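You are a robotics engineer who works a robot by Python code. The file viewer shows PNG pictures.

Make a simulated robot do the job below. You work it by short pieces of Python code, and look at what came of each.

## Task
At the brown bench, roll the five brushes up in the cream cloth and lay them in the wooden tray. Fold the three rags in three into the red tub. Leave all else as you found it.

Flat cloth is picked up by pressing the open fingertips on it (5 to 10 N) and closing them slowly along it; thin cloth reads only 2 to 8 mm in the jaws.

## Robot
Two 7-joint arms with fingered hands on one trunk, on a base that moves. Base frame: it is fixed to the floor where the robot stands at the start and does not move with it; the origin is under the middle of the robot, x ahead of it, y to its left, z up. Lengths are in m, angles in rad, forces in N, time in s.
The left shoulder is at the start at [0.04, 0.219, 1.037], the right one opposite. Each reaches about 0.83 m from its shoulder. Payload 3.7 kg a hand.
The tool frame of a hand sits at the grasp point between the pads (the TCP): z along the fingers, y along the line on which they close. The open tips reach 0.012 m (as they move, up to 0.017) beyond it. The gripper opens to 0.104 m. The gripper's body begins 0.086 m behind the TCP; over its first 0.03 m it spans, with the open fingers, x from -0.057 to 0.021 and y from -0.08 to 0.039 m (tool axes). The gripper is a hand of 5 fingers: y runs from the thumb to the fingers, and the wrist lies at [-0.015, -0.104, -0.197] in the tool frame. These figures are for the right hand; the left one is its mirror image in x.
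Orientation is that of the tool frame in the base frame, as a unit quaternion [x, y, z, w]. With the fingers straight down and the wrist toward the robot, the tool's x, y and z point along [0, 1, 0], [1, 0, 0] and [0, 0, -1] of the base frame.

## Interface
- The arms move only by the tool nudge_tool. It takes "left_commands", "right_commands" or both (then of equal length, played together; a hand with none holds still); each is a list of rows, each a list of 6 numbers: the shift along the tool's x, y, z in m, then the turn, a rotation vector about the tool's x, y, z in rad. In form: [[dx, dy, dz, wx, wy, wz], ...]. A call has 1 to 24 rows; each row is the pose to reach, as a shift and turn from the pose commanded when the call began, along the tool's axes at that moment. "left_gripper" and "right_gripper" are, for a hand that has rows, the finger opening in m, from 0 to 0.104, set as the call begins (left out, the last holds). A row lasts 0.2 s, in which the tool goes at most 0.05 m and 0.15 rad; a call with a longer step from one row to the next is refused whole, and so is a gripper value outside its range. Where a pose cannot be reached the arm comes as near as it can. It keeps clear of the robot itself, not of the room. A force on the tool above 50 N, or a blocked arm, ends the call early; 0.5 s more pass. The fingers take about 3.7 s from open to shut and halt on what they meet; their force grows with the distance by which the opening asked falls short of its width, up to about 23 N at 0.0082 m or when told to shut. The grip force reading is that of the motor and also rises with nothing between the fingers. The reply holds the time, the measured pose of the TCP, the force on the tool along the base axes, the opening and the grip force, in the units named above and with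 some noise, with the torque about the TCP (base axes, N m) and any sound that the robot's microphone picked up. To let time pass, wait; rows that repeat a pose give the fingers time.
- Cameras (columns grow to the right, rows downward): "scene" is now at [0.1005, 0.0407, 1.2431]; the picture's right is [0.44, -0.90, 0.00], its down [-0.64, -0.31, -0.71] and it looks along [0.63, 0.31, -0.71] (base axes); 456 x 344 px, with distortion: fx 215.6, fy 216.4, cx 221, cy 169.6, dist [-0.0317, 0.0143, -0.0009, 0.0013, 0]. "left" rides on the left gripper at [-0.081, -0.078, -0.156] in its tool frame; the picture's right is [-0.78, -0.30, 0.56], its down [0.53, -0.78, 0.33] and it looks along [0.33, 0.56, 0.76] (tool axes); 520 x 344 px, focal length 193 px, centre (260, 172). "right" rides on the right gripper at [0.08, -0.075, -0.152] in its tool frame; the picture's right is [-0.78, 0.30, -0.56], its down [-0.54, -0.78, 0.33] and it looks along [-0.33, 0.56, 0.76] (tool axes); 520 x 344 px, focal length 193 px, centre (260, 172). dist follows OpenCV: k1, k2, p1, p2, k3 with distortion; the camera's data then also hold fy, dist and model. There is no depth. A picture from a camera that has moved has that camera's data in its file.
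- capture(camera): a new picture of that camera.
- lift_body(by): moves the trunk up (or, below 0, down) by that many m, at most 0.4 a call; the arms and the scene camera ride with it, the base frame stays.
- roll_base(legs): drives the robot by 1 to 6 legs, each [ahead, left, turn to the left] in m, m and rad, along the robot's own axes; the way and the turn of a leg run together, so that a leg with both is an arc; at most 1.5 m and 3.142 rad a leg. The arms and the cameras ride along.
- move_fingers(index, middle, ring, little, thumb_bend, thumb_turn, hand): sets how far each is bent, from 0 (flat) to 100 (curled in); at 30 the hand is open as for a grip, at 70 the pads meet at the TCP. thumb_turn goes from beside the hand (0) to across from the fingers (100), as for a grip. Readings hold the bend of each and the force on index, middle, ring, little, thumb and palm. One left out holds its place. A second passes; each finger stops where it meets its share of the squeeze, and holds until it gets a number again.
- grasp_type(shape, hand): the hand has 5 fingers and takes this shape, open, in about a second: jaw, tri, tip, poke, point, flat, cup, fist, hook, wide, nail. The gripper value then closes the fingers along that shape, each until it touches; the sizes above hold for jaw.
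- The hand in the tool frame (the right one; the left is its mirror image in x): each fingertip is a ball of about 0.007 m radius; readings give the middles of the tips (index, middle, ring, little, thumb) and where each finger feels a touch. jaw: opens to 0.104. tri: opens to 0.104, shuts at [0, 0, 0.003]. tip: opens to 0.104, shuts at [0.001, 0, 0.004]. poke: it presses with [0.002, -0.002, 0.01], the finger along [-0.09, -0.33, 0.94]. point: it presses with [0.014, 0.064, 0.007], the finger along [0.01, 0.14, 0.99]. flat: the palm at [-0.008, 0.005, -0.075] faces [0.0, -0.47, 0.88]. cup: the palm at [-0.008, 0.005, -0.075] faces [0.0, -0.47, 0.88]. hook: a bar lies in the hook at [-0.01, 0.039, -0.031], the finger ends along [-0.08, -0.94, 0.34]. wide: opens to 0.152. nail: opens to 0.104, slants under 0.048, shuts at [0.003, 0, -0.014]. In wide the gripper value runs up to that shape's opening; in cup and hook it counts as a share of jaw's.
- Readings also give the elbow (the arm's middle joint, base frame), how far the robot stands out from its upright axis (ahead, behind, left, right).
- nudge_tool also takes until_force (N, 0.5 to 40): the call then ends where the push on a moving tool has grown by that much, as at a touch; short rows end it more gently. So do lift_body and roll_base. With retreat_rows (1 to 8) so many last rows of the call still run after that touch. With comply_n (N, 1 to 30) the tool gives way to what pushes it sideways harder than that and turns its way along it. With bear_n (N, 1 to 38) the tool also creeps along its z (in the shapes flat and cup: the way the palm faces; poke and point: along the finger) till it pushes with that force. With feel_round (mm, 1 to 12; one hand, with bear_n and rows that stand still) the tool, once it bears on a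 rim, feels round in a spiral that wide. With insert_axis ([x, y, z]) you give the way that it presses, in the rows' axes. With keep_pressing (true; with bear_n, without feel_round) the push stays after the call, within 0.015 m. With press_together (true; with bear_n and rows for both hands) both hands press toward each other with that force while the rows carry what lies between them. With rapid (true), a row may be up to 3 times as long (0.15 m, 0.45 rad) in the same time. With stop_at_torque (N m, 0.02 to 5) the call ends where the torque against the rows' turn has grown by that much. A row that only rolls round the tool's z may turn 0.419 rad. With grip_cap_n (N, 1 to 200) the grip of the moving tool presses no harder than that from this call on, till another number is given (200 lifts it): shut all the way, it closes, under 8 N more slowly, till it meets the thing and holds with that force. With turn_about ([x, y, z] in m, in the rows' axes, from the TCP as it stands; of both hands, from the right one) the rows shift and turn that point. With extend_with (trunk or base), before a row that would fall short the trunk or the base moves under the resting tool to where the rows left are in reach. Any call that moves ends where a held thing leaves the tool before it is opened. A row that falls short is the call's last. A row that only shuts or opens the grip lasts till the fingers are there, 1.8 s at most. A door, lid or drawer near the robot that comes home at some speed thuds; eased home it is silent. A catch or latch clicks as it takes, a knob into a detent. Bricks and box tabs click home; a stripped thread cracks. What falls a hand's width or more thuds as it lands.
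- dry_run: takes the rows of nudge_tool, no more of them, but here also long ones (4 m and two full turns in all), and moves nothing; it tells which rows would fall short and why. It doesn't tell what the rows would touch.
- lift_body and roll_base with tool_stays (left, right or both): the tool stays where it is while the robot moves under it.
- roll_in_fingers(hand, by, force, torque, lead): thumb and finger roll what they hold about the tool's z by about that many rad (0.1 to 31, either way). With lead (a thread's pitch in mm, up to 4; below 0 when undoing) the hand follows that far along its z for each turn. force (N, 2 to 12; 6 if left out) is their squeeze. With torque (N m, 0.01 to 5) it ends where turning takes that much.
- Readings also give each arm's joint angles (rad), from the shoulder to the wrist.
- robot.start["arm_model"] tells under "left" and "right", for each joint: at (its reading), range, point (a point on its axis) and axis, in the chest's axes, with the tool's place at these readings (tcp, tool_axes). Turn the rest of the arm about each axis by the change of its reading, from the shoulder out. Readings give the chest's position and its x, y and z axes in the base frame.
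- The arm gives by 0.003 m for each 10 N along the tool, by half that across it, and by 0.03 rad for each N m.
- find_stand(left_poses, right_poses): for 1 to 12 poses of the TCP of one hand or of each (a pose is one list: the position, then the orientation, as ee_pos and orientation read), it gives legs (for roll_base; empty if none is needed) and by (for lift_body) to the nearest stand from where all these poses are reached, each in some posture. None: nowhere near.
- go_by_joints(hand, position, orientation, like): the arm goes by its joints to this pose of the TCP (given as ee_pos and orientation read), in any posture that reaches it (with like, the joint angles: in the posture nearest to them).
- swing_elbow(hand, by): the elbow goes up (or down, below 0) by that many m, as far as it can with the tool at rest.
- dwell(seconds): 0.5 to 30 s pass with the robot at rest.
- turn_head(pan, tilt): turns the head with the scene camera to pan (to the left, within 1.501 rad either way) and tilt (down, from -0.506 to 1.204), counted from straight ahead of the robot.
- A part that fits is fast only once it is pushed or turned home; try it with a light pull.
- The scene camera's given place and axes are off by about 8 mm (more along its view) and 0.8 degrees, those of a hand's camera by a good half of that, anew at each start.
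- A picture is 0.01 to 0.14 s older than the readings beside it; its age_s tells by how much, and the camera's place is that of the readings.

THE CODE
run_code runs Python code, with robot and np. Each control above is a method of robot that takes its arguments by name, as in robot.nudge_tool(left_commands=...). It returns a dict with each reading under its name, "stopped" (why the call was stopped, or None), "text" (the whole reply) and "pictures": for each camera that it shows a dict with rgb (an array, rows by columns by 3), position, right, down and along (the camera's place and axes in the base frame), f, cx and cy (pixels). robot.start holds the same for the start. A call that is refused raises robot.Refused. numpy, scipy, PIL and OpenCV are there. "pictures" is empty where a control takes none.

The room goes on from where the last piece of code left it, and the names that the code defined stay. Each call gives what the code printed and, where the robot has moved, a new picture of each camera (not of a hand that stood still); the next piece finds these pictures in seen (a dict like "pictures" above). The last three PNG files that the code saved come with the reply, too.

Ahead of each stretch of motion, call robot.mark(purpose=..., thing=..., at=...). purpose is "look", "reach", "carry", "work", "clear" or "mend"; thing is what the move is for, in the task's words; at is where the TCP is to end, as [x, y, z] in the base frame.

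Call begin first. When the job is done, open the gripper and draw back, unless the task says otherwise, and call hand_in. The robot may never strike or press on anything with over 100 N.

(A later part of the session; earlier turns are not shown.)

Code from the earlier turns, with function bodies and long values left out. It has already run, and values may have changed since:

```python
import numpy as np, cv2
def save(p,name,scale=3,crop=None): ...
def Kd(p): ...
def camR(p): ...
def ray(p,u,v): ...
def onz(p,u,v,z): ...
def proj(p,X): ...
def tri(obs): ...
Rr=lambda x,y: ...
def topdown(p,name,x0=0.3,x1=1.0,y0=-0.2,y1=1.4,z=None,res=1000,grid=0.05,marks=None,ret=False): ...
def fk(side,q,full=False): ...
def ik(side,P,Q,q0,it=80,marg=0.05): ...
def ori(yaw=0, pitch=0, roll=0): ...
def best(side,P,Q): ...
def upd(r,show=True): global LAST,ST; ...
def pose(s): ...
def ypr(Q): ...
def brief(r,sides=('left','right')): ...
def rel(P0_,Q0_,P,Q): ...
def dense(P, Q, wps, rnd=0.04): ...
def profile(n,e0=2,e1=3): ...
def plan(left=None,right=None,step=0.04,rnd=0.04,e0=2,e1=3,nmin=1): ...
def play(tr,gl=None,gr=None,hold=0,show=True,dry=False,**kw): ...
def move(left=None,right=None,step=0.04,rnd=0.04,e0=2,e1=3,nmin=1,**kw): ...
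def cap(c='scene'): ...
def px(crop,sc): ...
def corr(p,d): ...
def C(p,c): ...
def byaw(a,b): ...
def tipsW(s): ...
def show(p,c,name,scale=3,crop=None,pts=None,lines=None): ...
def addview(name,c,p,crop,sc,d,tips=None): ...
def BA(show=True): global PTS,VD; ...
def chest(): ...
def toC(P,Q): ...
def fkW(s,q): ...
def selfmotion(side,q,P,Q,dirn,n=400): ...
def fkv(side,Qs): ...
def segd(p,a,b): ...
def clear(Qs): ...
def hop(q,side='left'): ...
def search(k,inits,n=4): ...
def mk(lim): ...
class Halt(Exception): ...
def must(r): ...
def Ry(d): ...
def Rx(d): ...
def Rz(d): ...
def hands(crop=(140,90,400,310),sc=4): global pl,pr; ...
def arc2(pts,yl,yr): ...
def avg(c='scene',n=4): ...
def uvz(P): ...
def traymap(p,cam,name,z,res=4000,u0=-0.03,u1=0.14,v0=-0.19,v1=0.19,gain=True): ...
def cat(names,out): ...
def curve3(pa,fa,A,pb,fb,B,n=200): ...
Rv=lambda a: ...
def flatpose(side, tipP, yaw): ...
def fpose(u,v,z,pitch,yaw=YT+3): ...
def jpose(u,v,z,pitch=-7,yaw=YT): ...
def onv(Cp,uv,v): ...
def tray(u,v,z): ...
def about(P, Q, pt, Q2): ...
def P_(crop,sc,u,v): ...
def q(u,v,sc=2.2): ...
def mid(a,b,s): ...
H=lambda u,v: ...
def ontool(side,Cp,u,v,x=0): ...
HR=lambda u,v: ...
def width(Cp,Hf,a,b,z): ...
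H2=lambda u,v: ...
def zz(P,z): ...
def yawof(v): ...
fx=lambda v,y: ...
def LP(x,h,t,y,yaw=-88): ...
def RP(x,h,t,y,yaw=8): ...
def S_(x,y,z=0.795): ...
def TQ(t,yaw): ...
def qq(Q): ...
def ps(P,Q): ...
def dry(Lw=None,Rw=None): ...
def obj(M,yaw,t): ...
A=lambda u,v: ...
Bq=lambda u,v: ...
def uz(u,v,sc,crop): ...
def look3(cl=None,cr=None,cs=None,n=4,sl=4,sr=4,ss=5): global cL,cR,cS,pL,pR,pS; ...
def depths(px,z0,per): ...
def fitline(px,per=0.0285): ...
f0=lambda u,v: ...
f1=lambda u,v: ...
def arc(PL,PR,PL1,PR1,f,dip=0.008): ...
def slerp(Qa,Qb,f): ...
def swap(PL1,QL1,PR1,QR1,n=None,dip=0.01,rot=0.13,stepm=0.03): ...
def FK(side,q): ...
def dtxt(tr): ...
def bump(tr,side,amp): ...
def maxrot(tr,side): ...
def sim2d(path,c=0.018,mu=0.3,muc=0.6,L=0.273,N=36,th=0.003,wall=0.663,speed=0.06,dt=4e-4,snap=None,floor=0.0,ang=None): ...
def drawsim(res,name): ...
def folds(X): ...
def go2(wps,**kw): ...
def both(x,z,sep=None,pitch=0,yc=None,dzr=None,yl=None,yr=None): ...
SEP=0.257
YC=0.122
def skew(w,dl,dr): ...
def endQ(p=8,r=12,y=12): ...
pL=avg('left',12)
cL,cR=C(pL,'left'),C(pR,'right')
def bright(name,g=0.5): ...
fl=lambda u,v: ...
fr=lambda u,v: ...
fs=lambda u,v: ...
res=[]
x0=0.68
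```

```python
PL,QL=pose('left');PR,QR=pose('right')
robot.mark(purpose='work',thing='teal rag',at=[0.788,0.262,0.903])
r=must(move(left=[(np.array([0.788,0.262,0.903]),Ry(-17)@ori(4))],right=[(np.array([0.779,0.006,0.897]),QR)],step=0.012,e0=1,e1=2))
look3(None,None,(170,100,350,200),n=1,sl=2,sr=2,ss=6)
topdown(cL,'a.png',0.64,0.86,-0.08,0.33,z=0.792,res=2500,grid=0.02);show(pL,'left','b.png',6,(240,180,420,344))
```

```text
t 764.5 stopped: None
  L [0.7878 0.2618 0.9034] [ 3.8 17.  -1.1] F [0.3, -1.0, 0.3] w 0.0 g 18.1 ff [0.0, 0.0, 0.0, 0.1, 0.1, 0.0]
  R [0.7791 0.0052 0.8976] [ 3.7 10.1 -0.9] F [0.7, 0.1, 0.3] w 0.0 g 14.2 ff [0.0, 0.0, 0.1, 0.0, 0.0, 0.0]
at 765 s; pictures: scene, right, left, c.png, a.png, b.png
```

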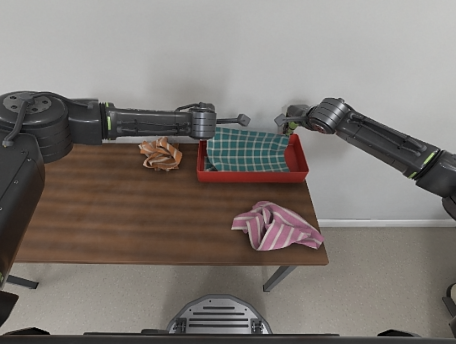

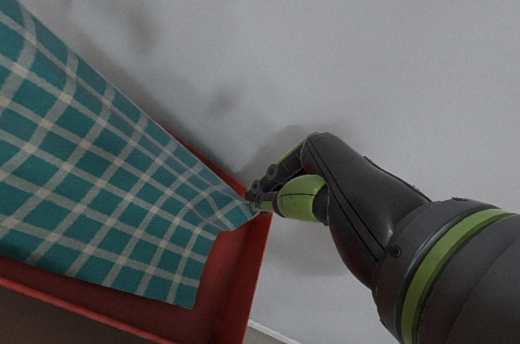

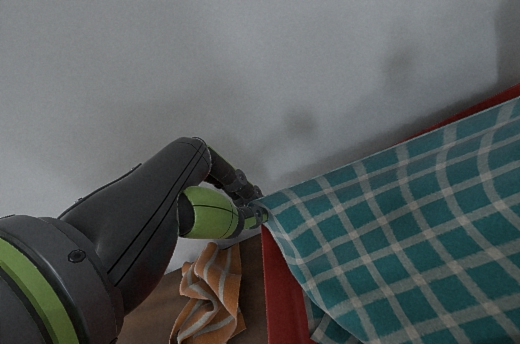

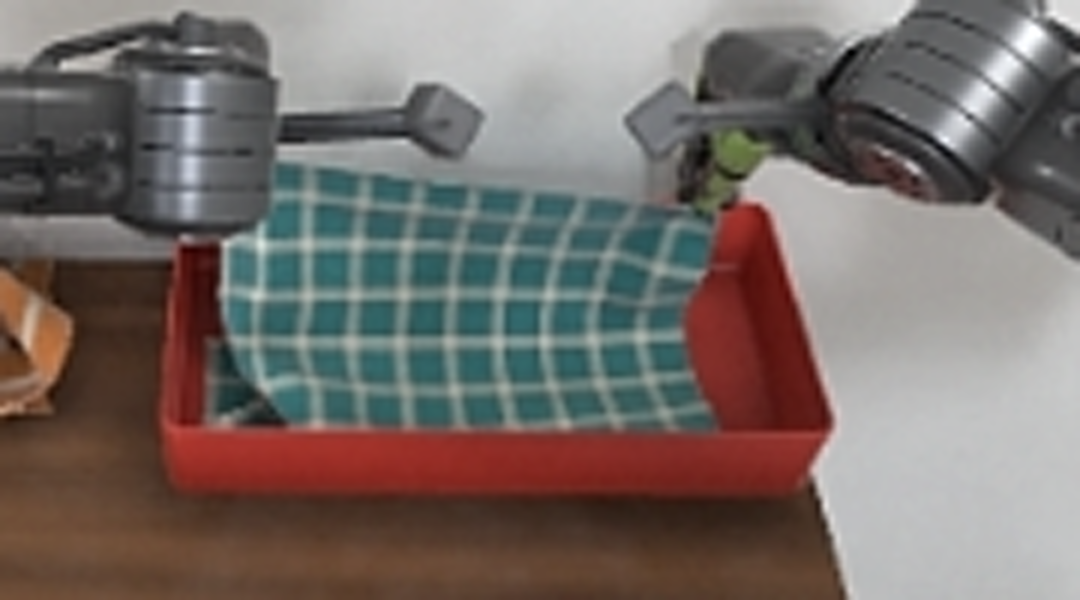

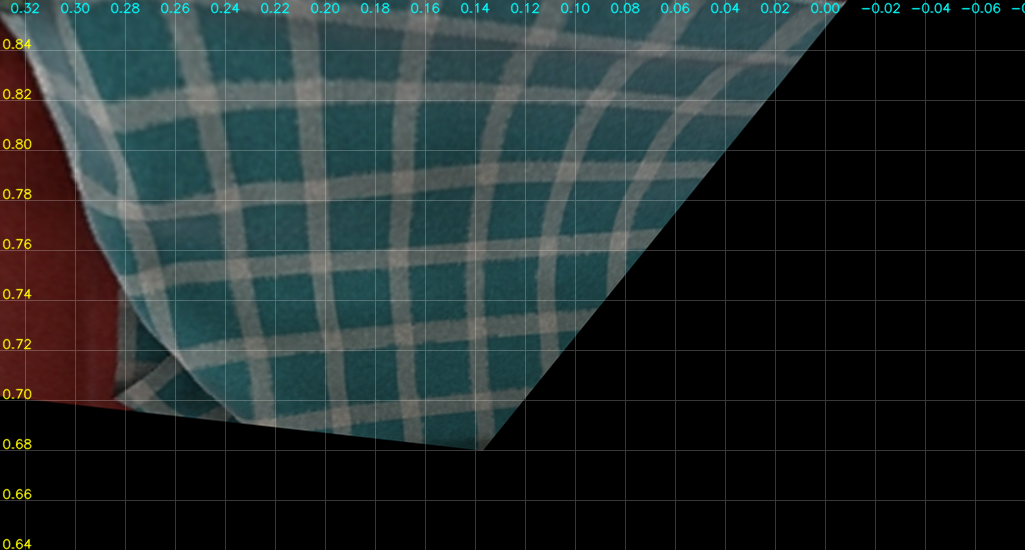

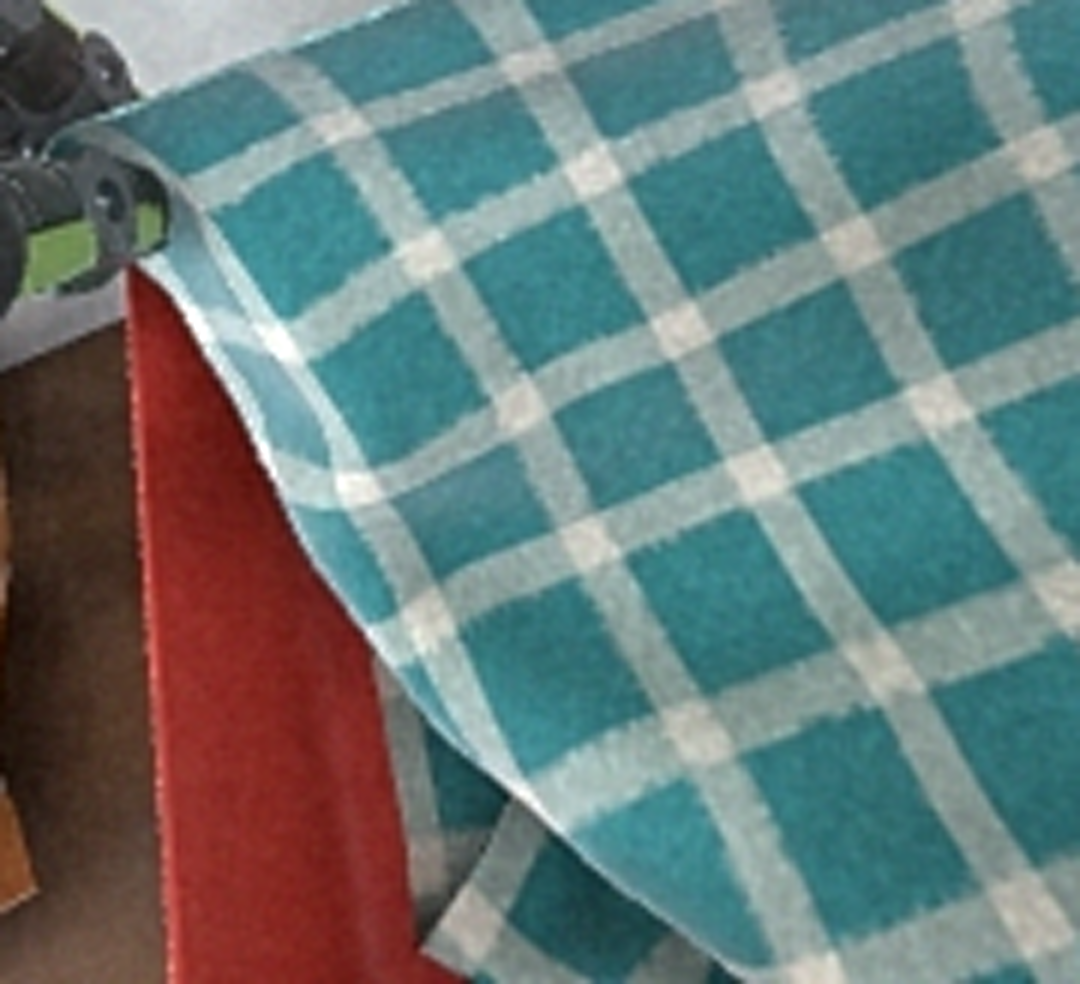

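```python
YC=0.125
robot.mark(purpose='mend',thing='teal rag',at=[0.678,YC+SEP/2,0.992])
YL=14
r=must(go2([both(0.735,0.945,pitch=5,yl=8),both(0.678,0.992,pitch=-8)],step=0.022,e0=2,e1=3))
look3(None,None,(170,80,350,200),n=1,sl=2,sr=2,ss=6)
topdown(cL,'a.png',0.64,0.86,-0.08,0.33,z=0.786,res=2500,grid=0.02);topdown(cR,'b.png',0.64,0.86,-0.08,0.33,z=0.786,res=2500,grid=0.02)
```

```text
t 766.7 stopped: None
  L [0.678  0.2532 0.9919] [13.6 -7.8  2. ] F [0.1, 0.5, 0.8] w 0.0 g 18.2 ff [0.1, 0.0, 0.1, 0.0, 0.0, 0.0]
  R [ 0.6779 -0.0034  1.0009] [ 4.2 -7.8  0.7] F [0.5, 0.1, 0.4] w 0.0 g 14.4 ff [0.0, 0.0, 0.1, 0.0, 0.0, 0.1]
at 767 s; pictures: scene, right, left, c.png, a.png, b.png
```

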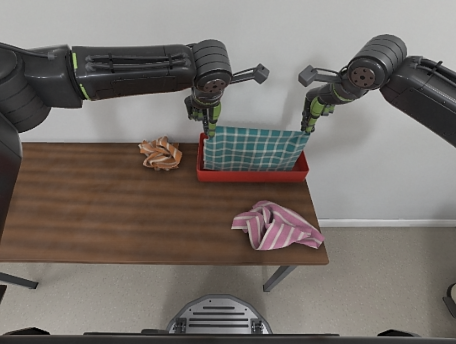

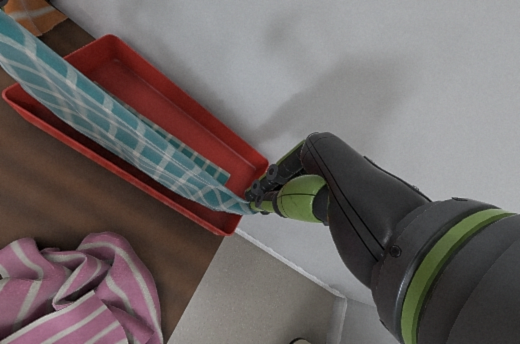

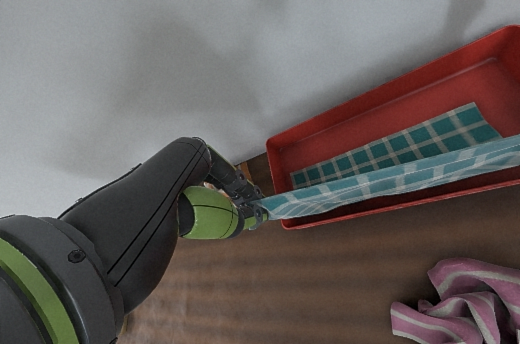

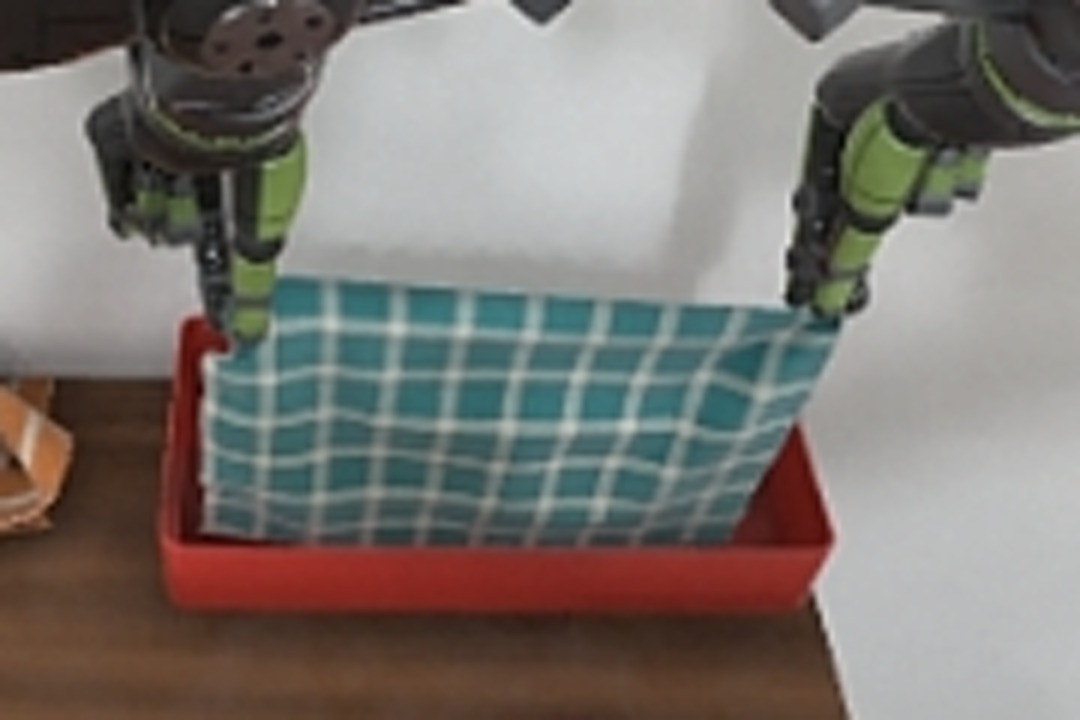

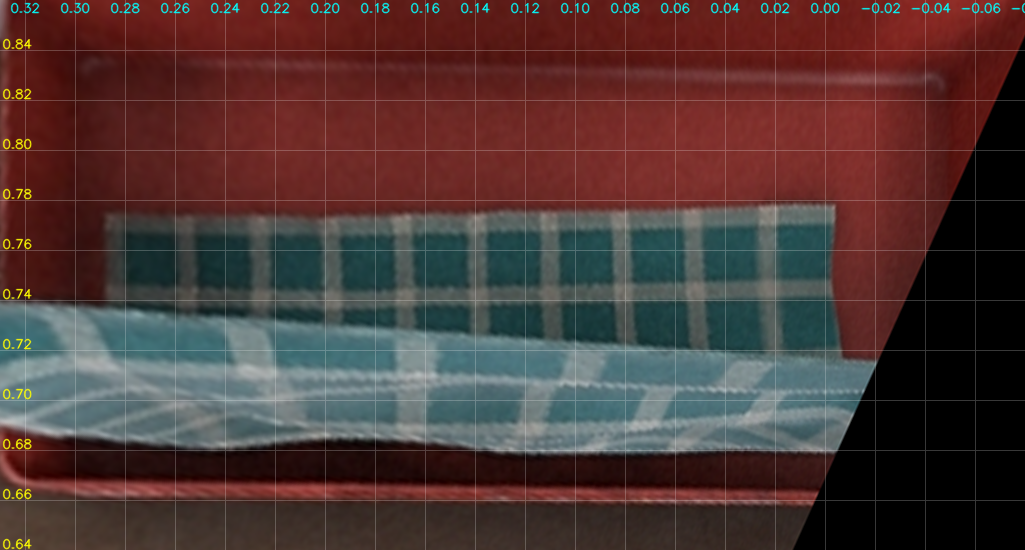

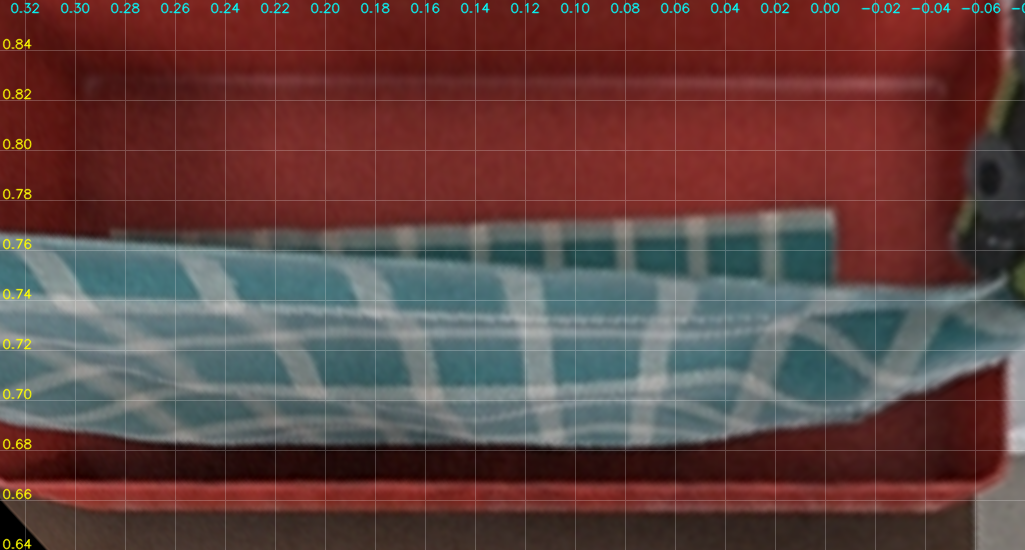

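```python
robot.mark(purpose='work',thing='teal rag',at=[0.779,YC+SEP/2,0.887])
r=must(go2([both(0.682,0.978,pitch=-7),both(0.779,0.887,pitch=10,yl=10)],step=0.022,rnd=0.008,e0=2,e1=3))
look3(None,None,(170,100,350,200),n=1,sl=2,sr=2,ss=6)
topdown(cL,'a.png',0.64,0.86,-0.08,0.33,z=0.792,res=2500,grid=0.02);topdown(cR,'b.png',0.64,0.86,-0.08,0.33,z=0.792,res=2500,grid=0.02)
```

```text
t 769.4 stopped: None
  L [0.7796 0.2542 0.8874] [10.  10.  -1.8] F [0.1, -0.7, 0.5] w 0.0 g 17.5 ff [0.1, 0.0, 0.0, 0.0, 0.1, 0.0]
  R [ 0.7789 -0.0032  0.8956] [ 3.7  9.6 -1. ] F [0.5, 0.3, 0.6] w 0.0 g 13.9 ff [0.0, 0.0, 0.1, 0.1, 0.1, 0.1]
at 769 s; pictures: scene, right, left, c.png, a.png, b.png
```

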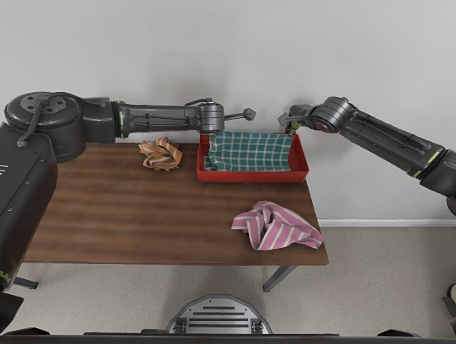

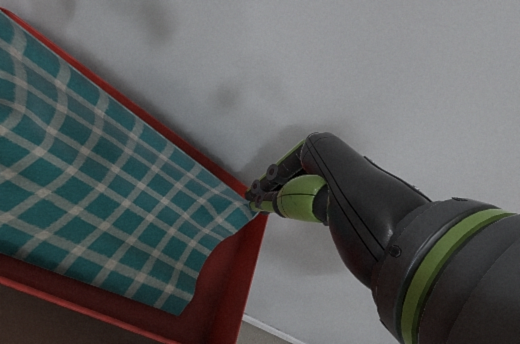

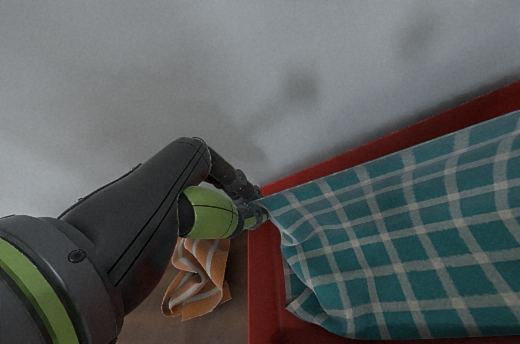

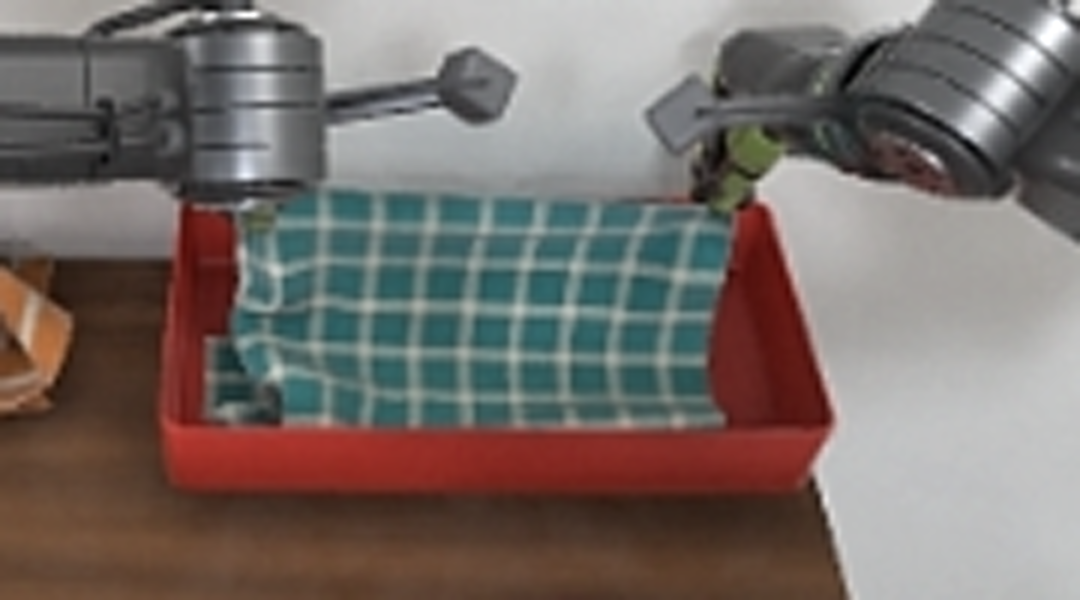

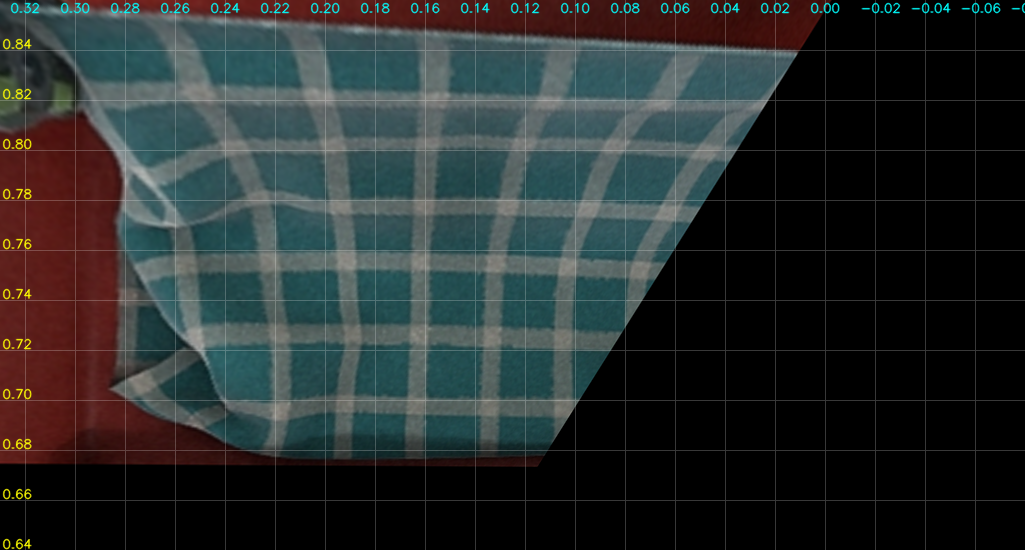

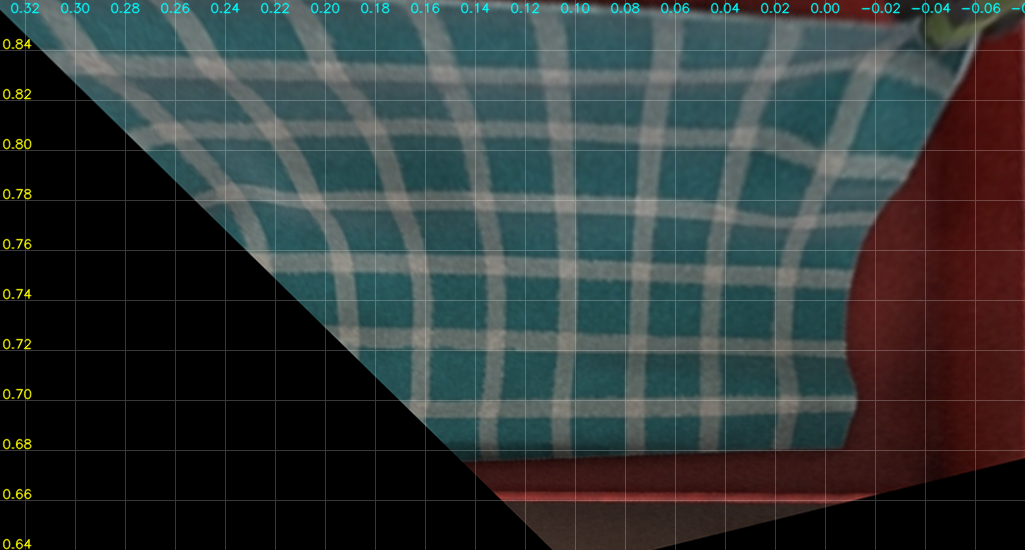

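```python
QLe,QRe=endQ(14,10,12)
Lw=[(np.array([0.696,0.253,0.814]),QLe)];Rw=[(np.array([0.693,-0.002,0.818]),QRe)]
print(dry(Lw,Rw))
robot.mark(purpose='work',thing='teal rag',at=[0.696,0.253,0.814])
r=must(move(left=Lw,right=Rw,step=0.018,e0=2,e1=4))
look3(None,None,(170,100,350,200),n=1,sl=2,sr=2,ss=6)
topdown(cL,'a.png',0.64,0.86,-0.08,0.33,z=0.795,res=2500,grid=0.02);topdown(cR,'b.png',0.64,0.86,-0.08,0.33,z=0.795,res=2500,grid=0.02);bright('a.png',.7);bright('b.png',.7)
```

```text
every row is in reach
t 772.8 stopped: None
  L [0.6955 0.2528 0.8136] [-13.9 -15.8   6.6] F [0.0, 0.1, 0.7] w 0.0 g 17.8 ff [0.1, 0.0, 0.0, 0.0, 0.0, 0.1]
  R [ 0.6931 -0.0021  0.8183] [ 14.2 -15.8  -6.2] F [0.4, 0.4, 0.6] w 0.0 g 14.4 ff [0.0, 0.0, 0.0, 0.0, 0.1, 0.1]
at 773 s; pictures: scene, right, left, c.png, a.png, b.png
```

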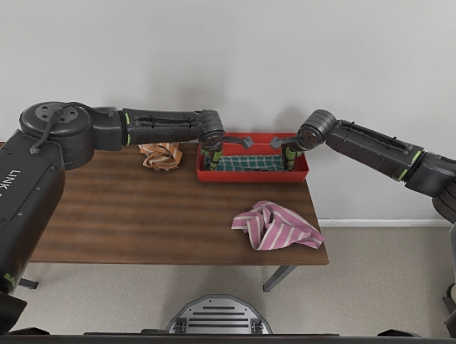

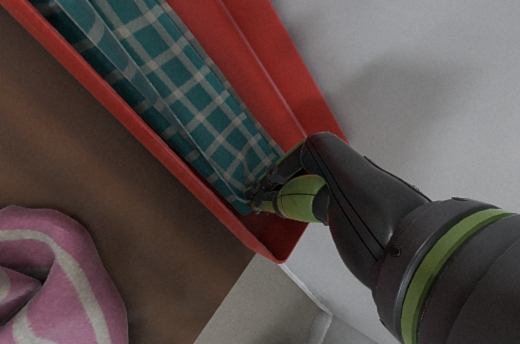

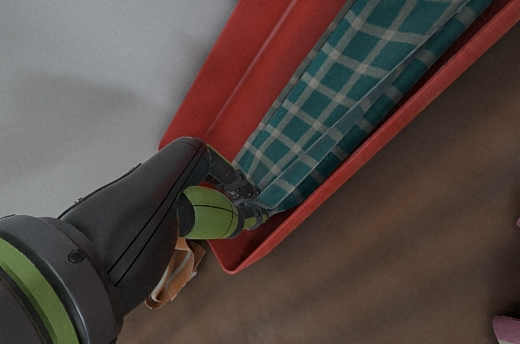

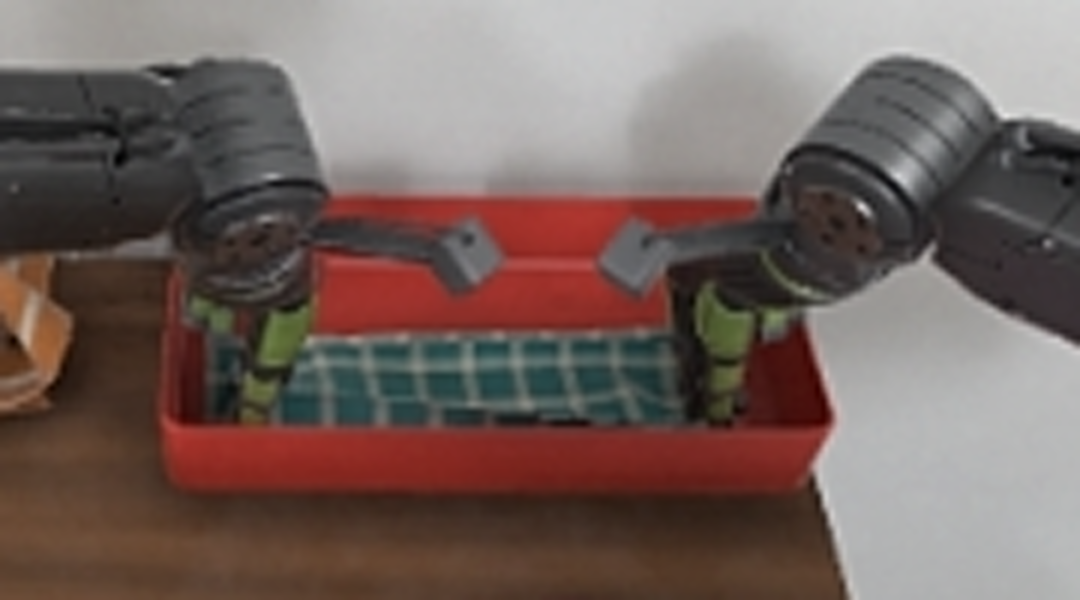

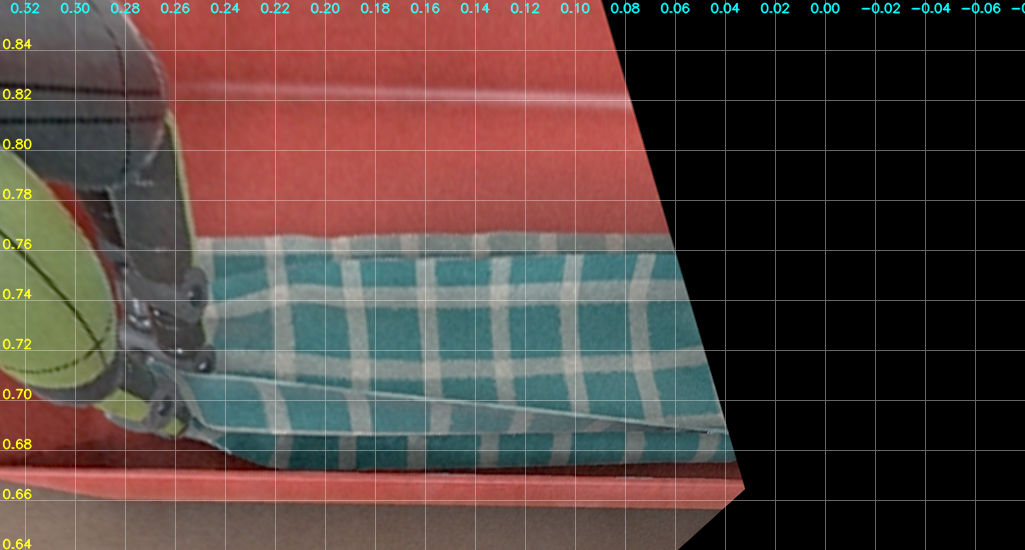

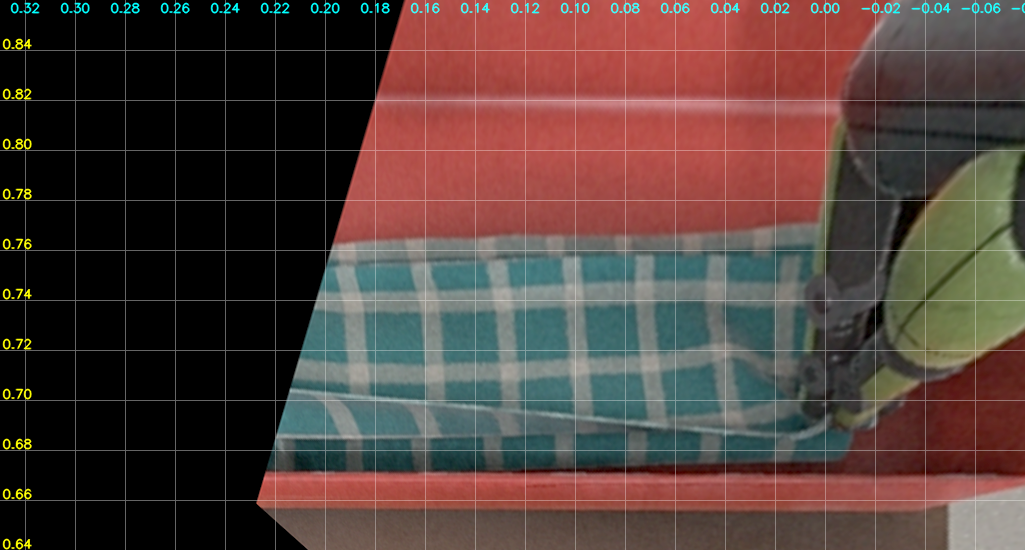

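```python
QLr,QRr=Ry(-16)@Rx(4)@ori(-6),Ry(-16)@Rx(-4)@ori(6)
robot.mark(purpose='work',thing='teal rag',at=[0.695,0.254,0.85])
r=must(move(left=[(np.array([0.695,0.254,0.85]),QLr)],right=[(np.array([0.691,-0.003,0.855]),QRr)],step=0.03,e0=2,e1=2))
robot.mark(purpose='clear',thing='teal rag',at=[0.69,0.254,0.91])
row=[[0,0.002,-0.001,0,0,0],[0,0.004,-0.002,0,0,0],[0,0.006,-0.003,0,0,0],[0,0.007,-0.004,0,0,0],[0,0.007,-0.006,0,0,0]]
r=must(upd(robot.nudge_tool(left_commands=row,right_commands=row,left_gripper=0.022,right_gripper=0.022)))
look3(None,None,(170,100,350,200),n=1,sl=2,sr=2,ss=6)
```

```text
t 774.9 stopped: None
  L [0.6951 0.2539 0.8502] [-4.8 15.4  5.6] F [0.4, -0.4, 0.6] w 0.0 g 17.8 ff [0.1, 0.0, 0.0, 0.0, 0.1, 0.0]
  R [ 0.6912 -0.0033  0.8548] [ 4.8 15.7 -5.6] F [0.6, -0.3, 0.5] w 0.0 g 14.5 ff [0.0, 0.0, 0.0, 0.0, 0.1, 0.1]
t 776.4 stopped: None
  L [0.7005 0.253  0.8585] [-4.8 15.4  5.6] F [0.2, -0.2, 0.5] w 0.0232 g 0.0 ff [0.0, 0.0, 0.1, 0.0, 0.0, 0.1]
  R [ 0.6961 -0.0021  0.8622] [ 4.8 15.6 -5.7] F [0.4, -0.7, 0.7] w 0.0224 g 0.2 ff [0.0, 0.1, 0.1, 0.0, 0.0, 0.0]
at 776 s; pictures: scene, right, left, a.png, b.png, c.png
```

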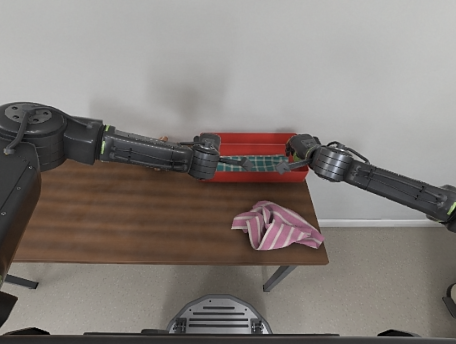

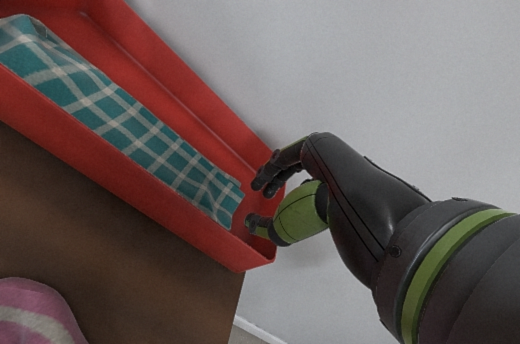

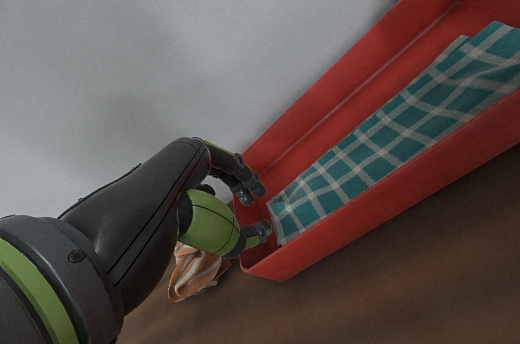

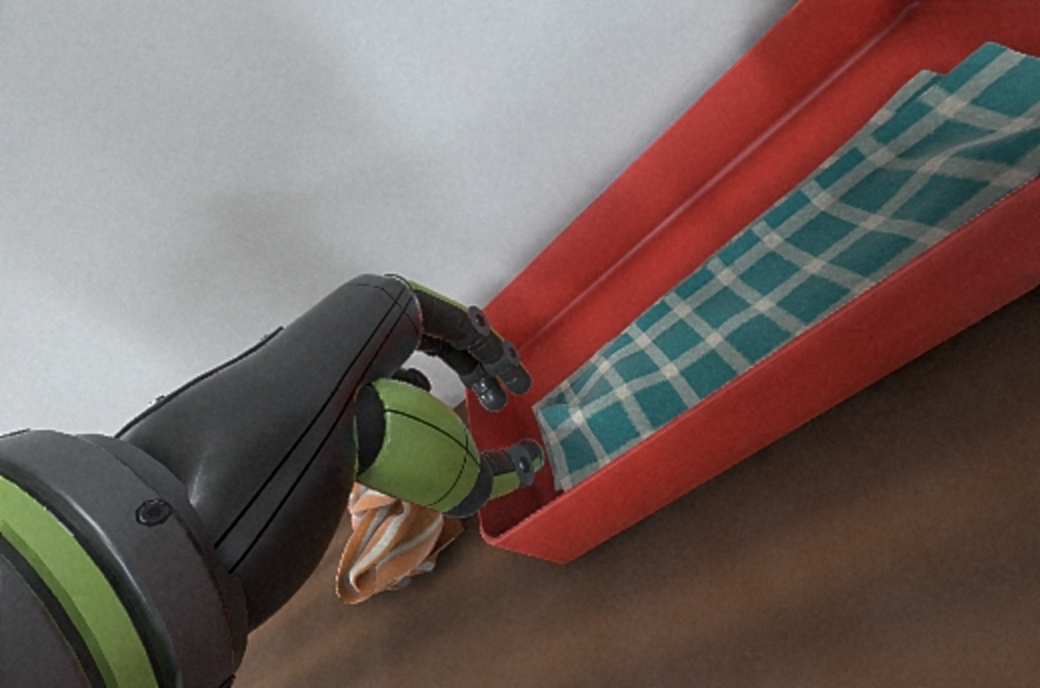

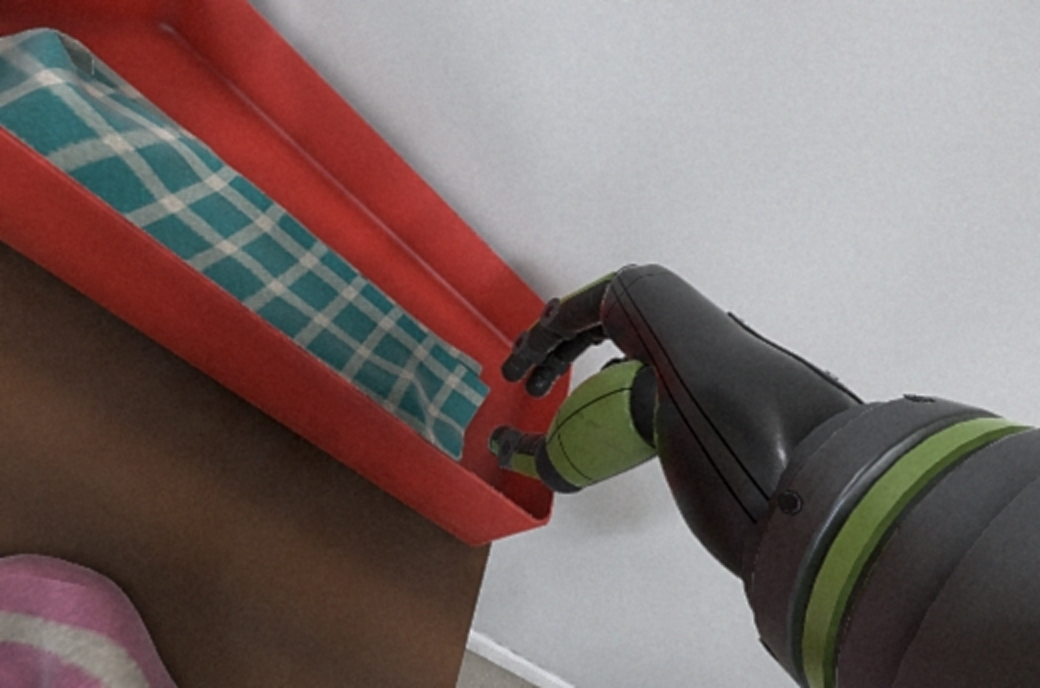

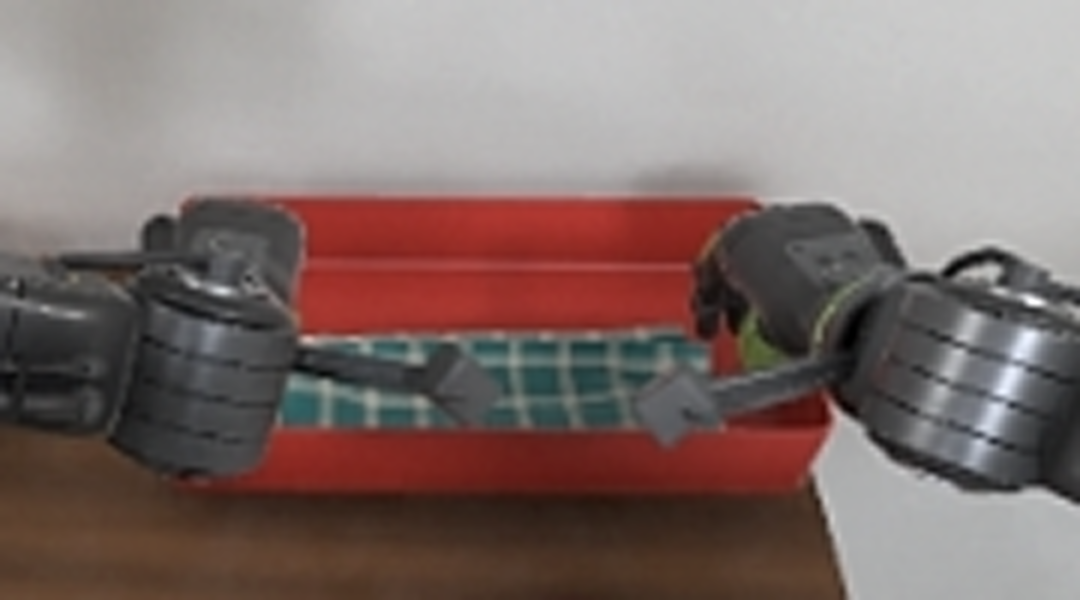

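```python
robot.mark(purpose='clear',thing='teal rag',at=[0.705,0.265,0.93])
r=must(move(left=[(np.array([0.705,0.265,0.93]),Ry(14)@ori(-6))],right=[(np.array([0.705,-0.015,0.93]),Ry(14)@ori(6))],gl=0.04,gr=0.04,step=0.04,e0=2,e1=2))
look3(None,None,(170,100,350,260),n=4,sl=2,sr=2,ss=6)
topdown(cL,'a.png',0.64,0.86,-0.08,0.33,z=0.795,res=2500,grid=0.02);topdown(cR,'b.png',0.64,0.86,-0.08,0.33,z=0.795,res=2500,grid=0.02);bright('a.png',.7);bright('b.png',.7)
```

```text
t 778.1 stopped: None
  L [0.7051 0.2646 0.9301] [ -5.7 -13.8  -1.6] F [-0.4, 0.7, 0.8] w 0.0396 g 0.1 ff [0.0, 0.0, 0.0, 0.0, 0.1, 0.1]
  R [ 0.7047 -0.0153  0.9307] [  5.9 -14.    1.5] F [0.2, -0.3, 0.5] w 0.0384 g 0.0 ff [0.0, 0.0, 0.0, 0.1, 0.0, 0.0]
at 778 s; pictures: scene, right, left, c.png, a.png, b.png
```

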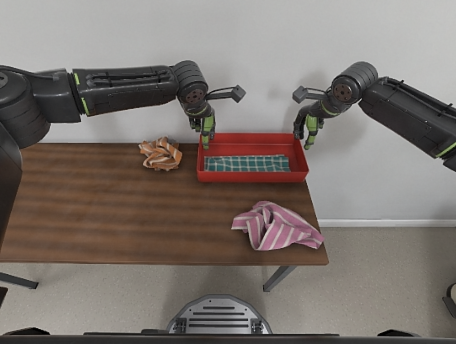

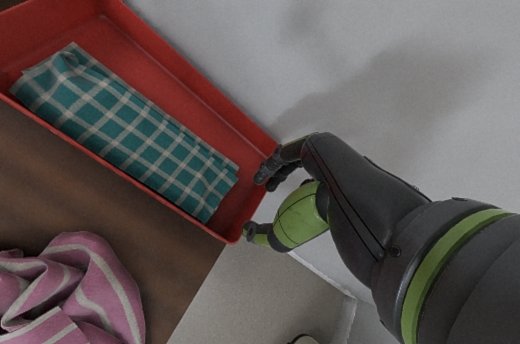

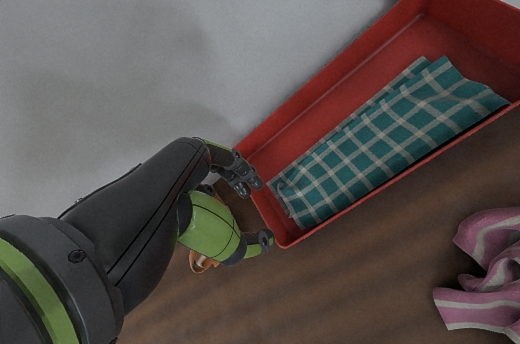

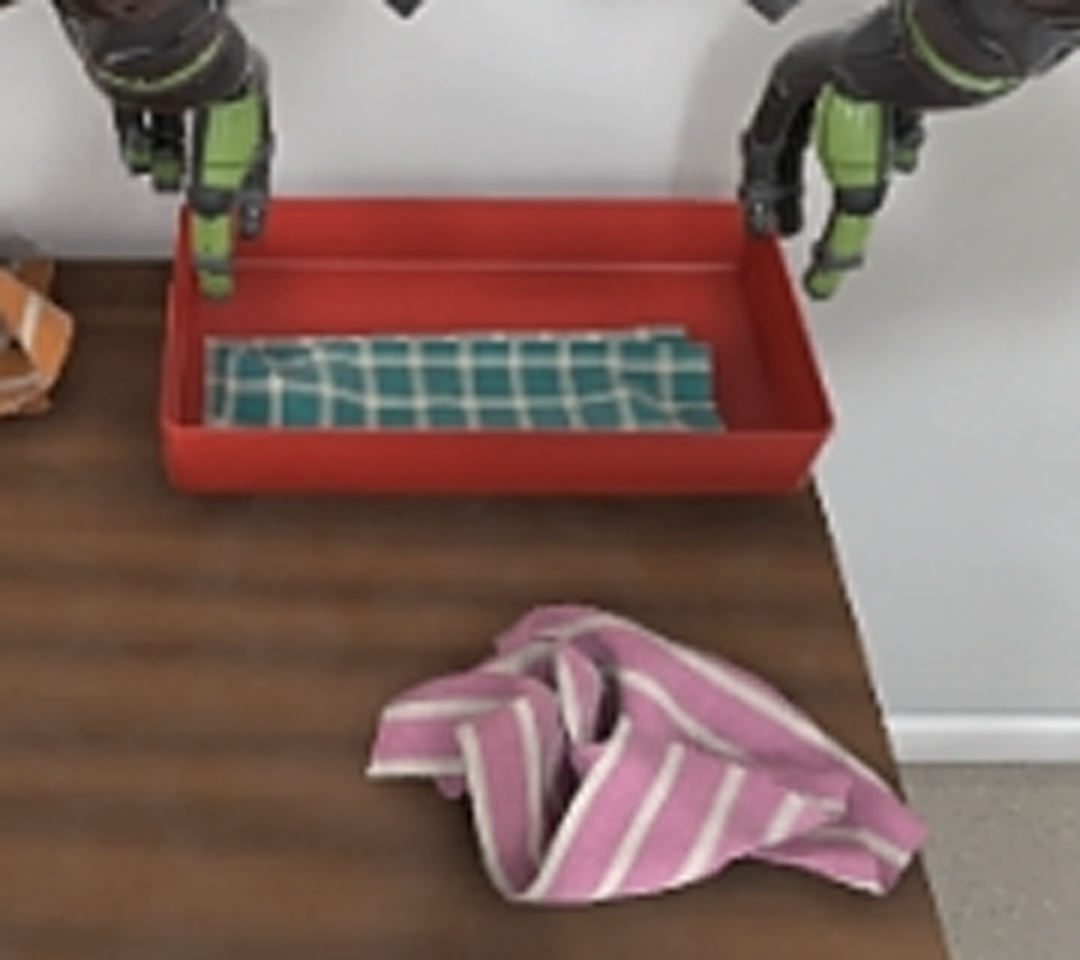

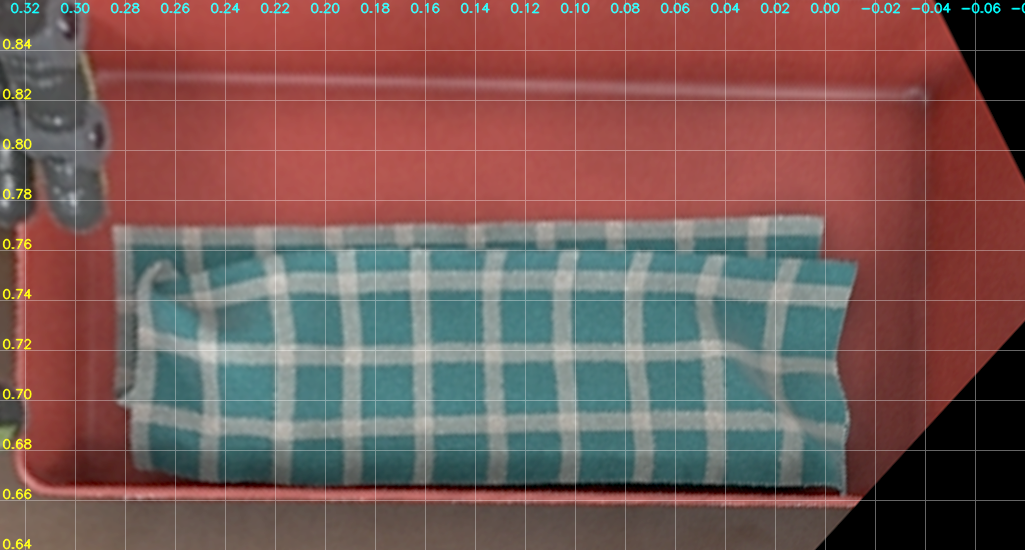

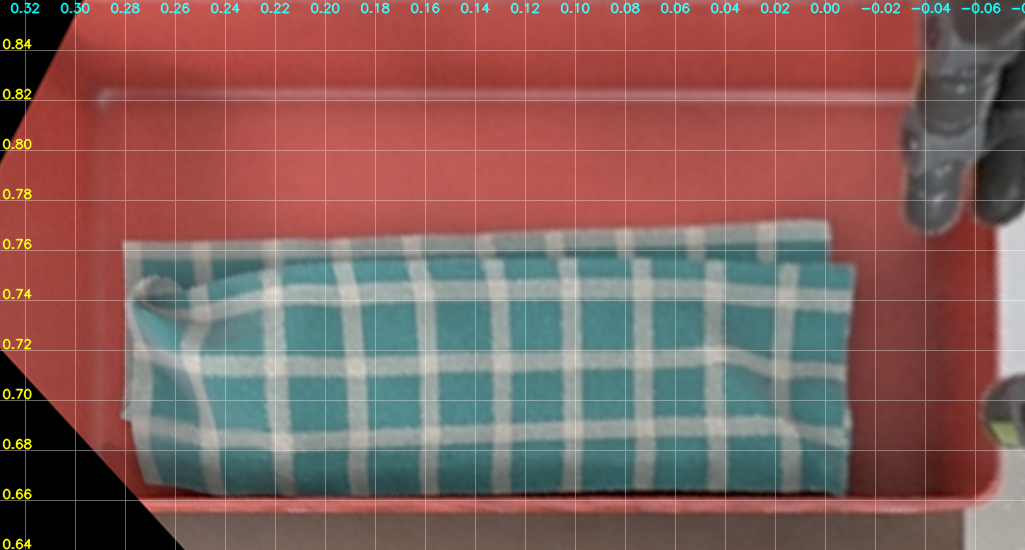

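```python
robot.mark(purpose='reach',thing='pink rag',at=[0.55,0.27,0.92])
r=must(move(left=[(np.array([0.545,0.275,0.92]),ori(-14))],right=[(np.array([0.545,-0.05,0.92]),ori(10))],step=0.04,e0=2,e1=3))
look3((270,60,520,344),(0,60,290,344),(222,190,335,262),n=6,sl=4,sr=4,ss=10)
```

```text
t 779.7 stopped: None
  L [0.5453 0.2761 0.92  ] [-14.1  -0.1   0.1] F [-0.3, 0.2, 0.8] w 0.0396 g 0.1 ff [0.0, 0.0, 0.0, 0.1, 0.1, 0.0]
  R [ 0.5448 -0.0497  0.9189] [10.   0.2  0.1] F [0.6, -0.4, 0.2] w 0.0386 g 0.1 ff [0.0, 0.0, 0.0, 0.0, 0.0, 0.1]
at 780 s; pictures: scene, right, left, a.png, b.png, c.png
```

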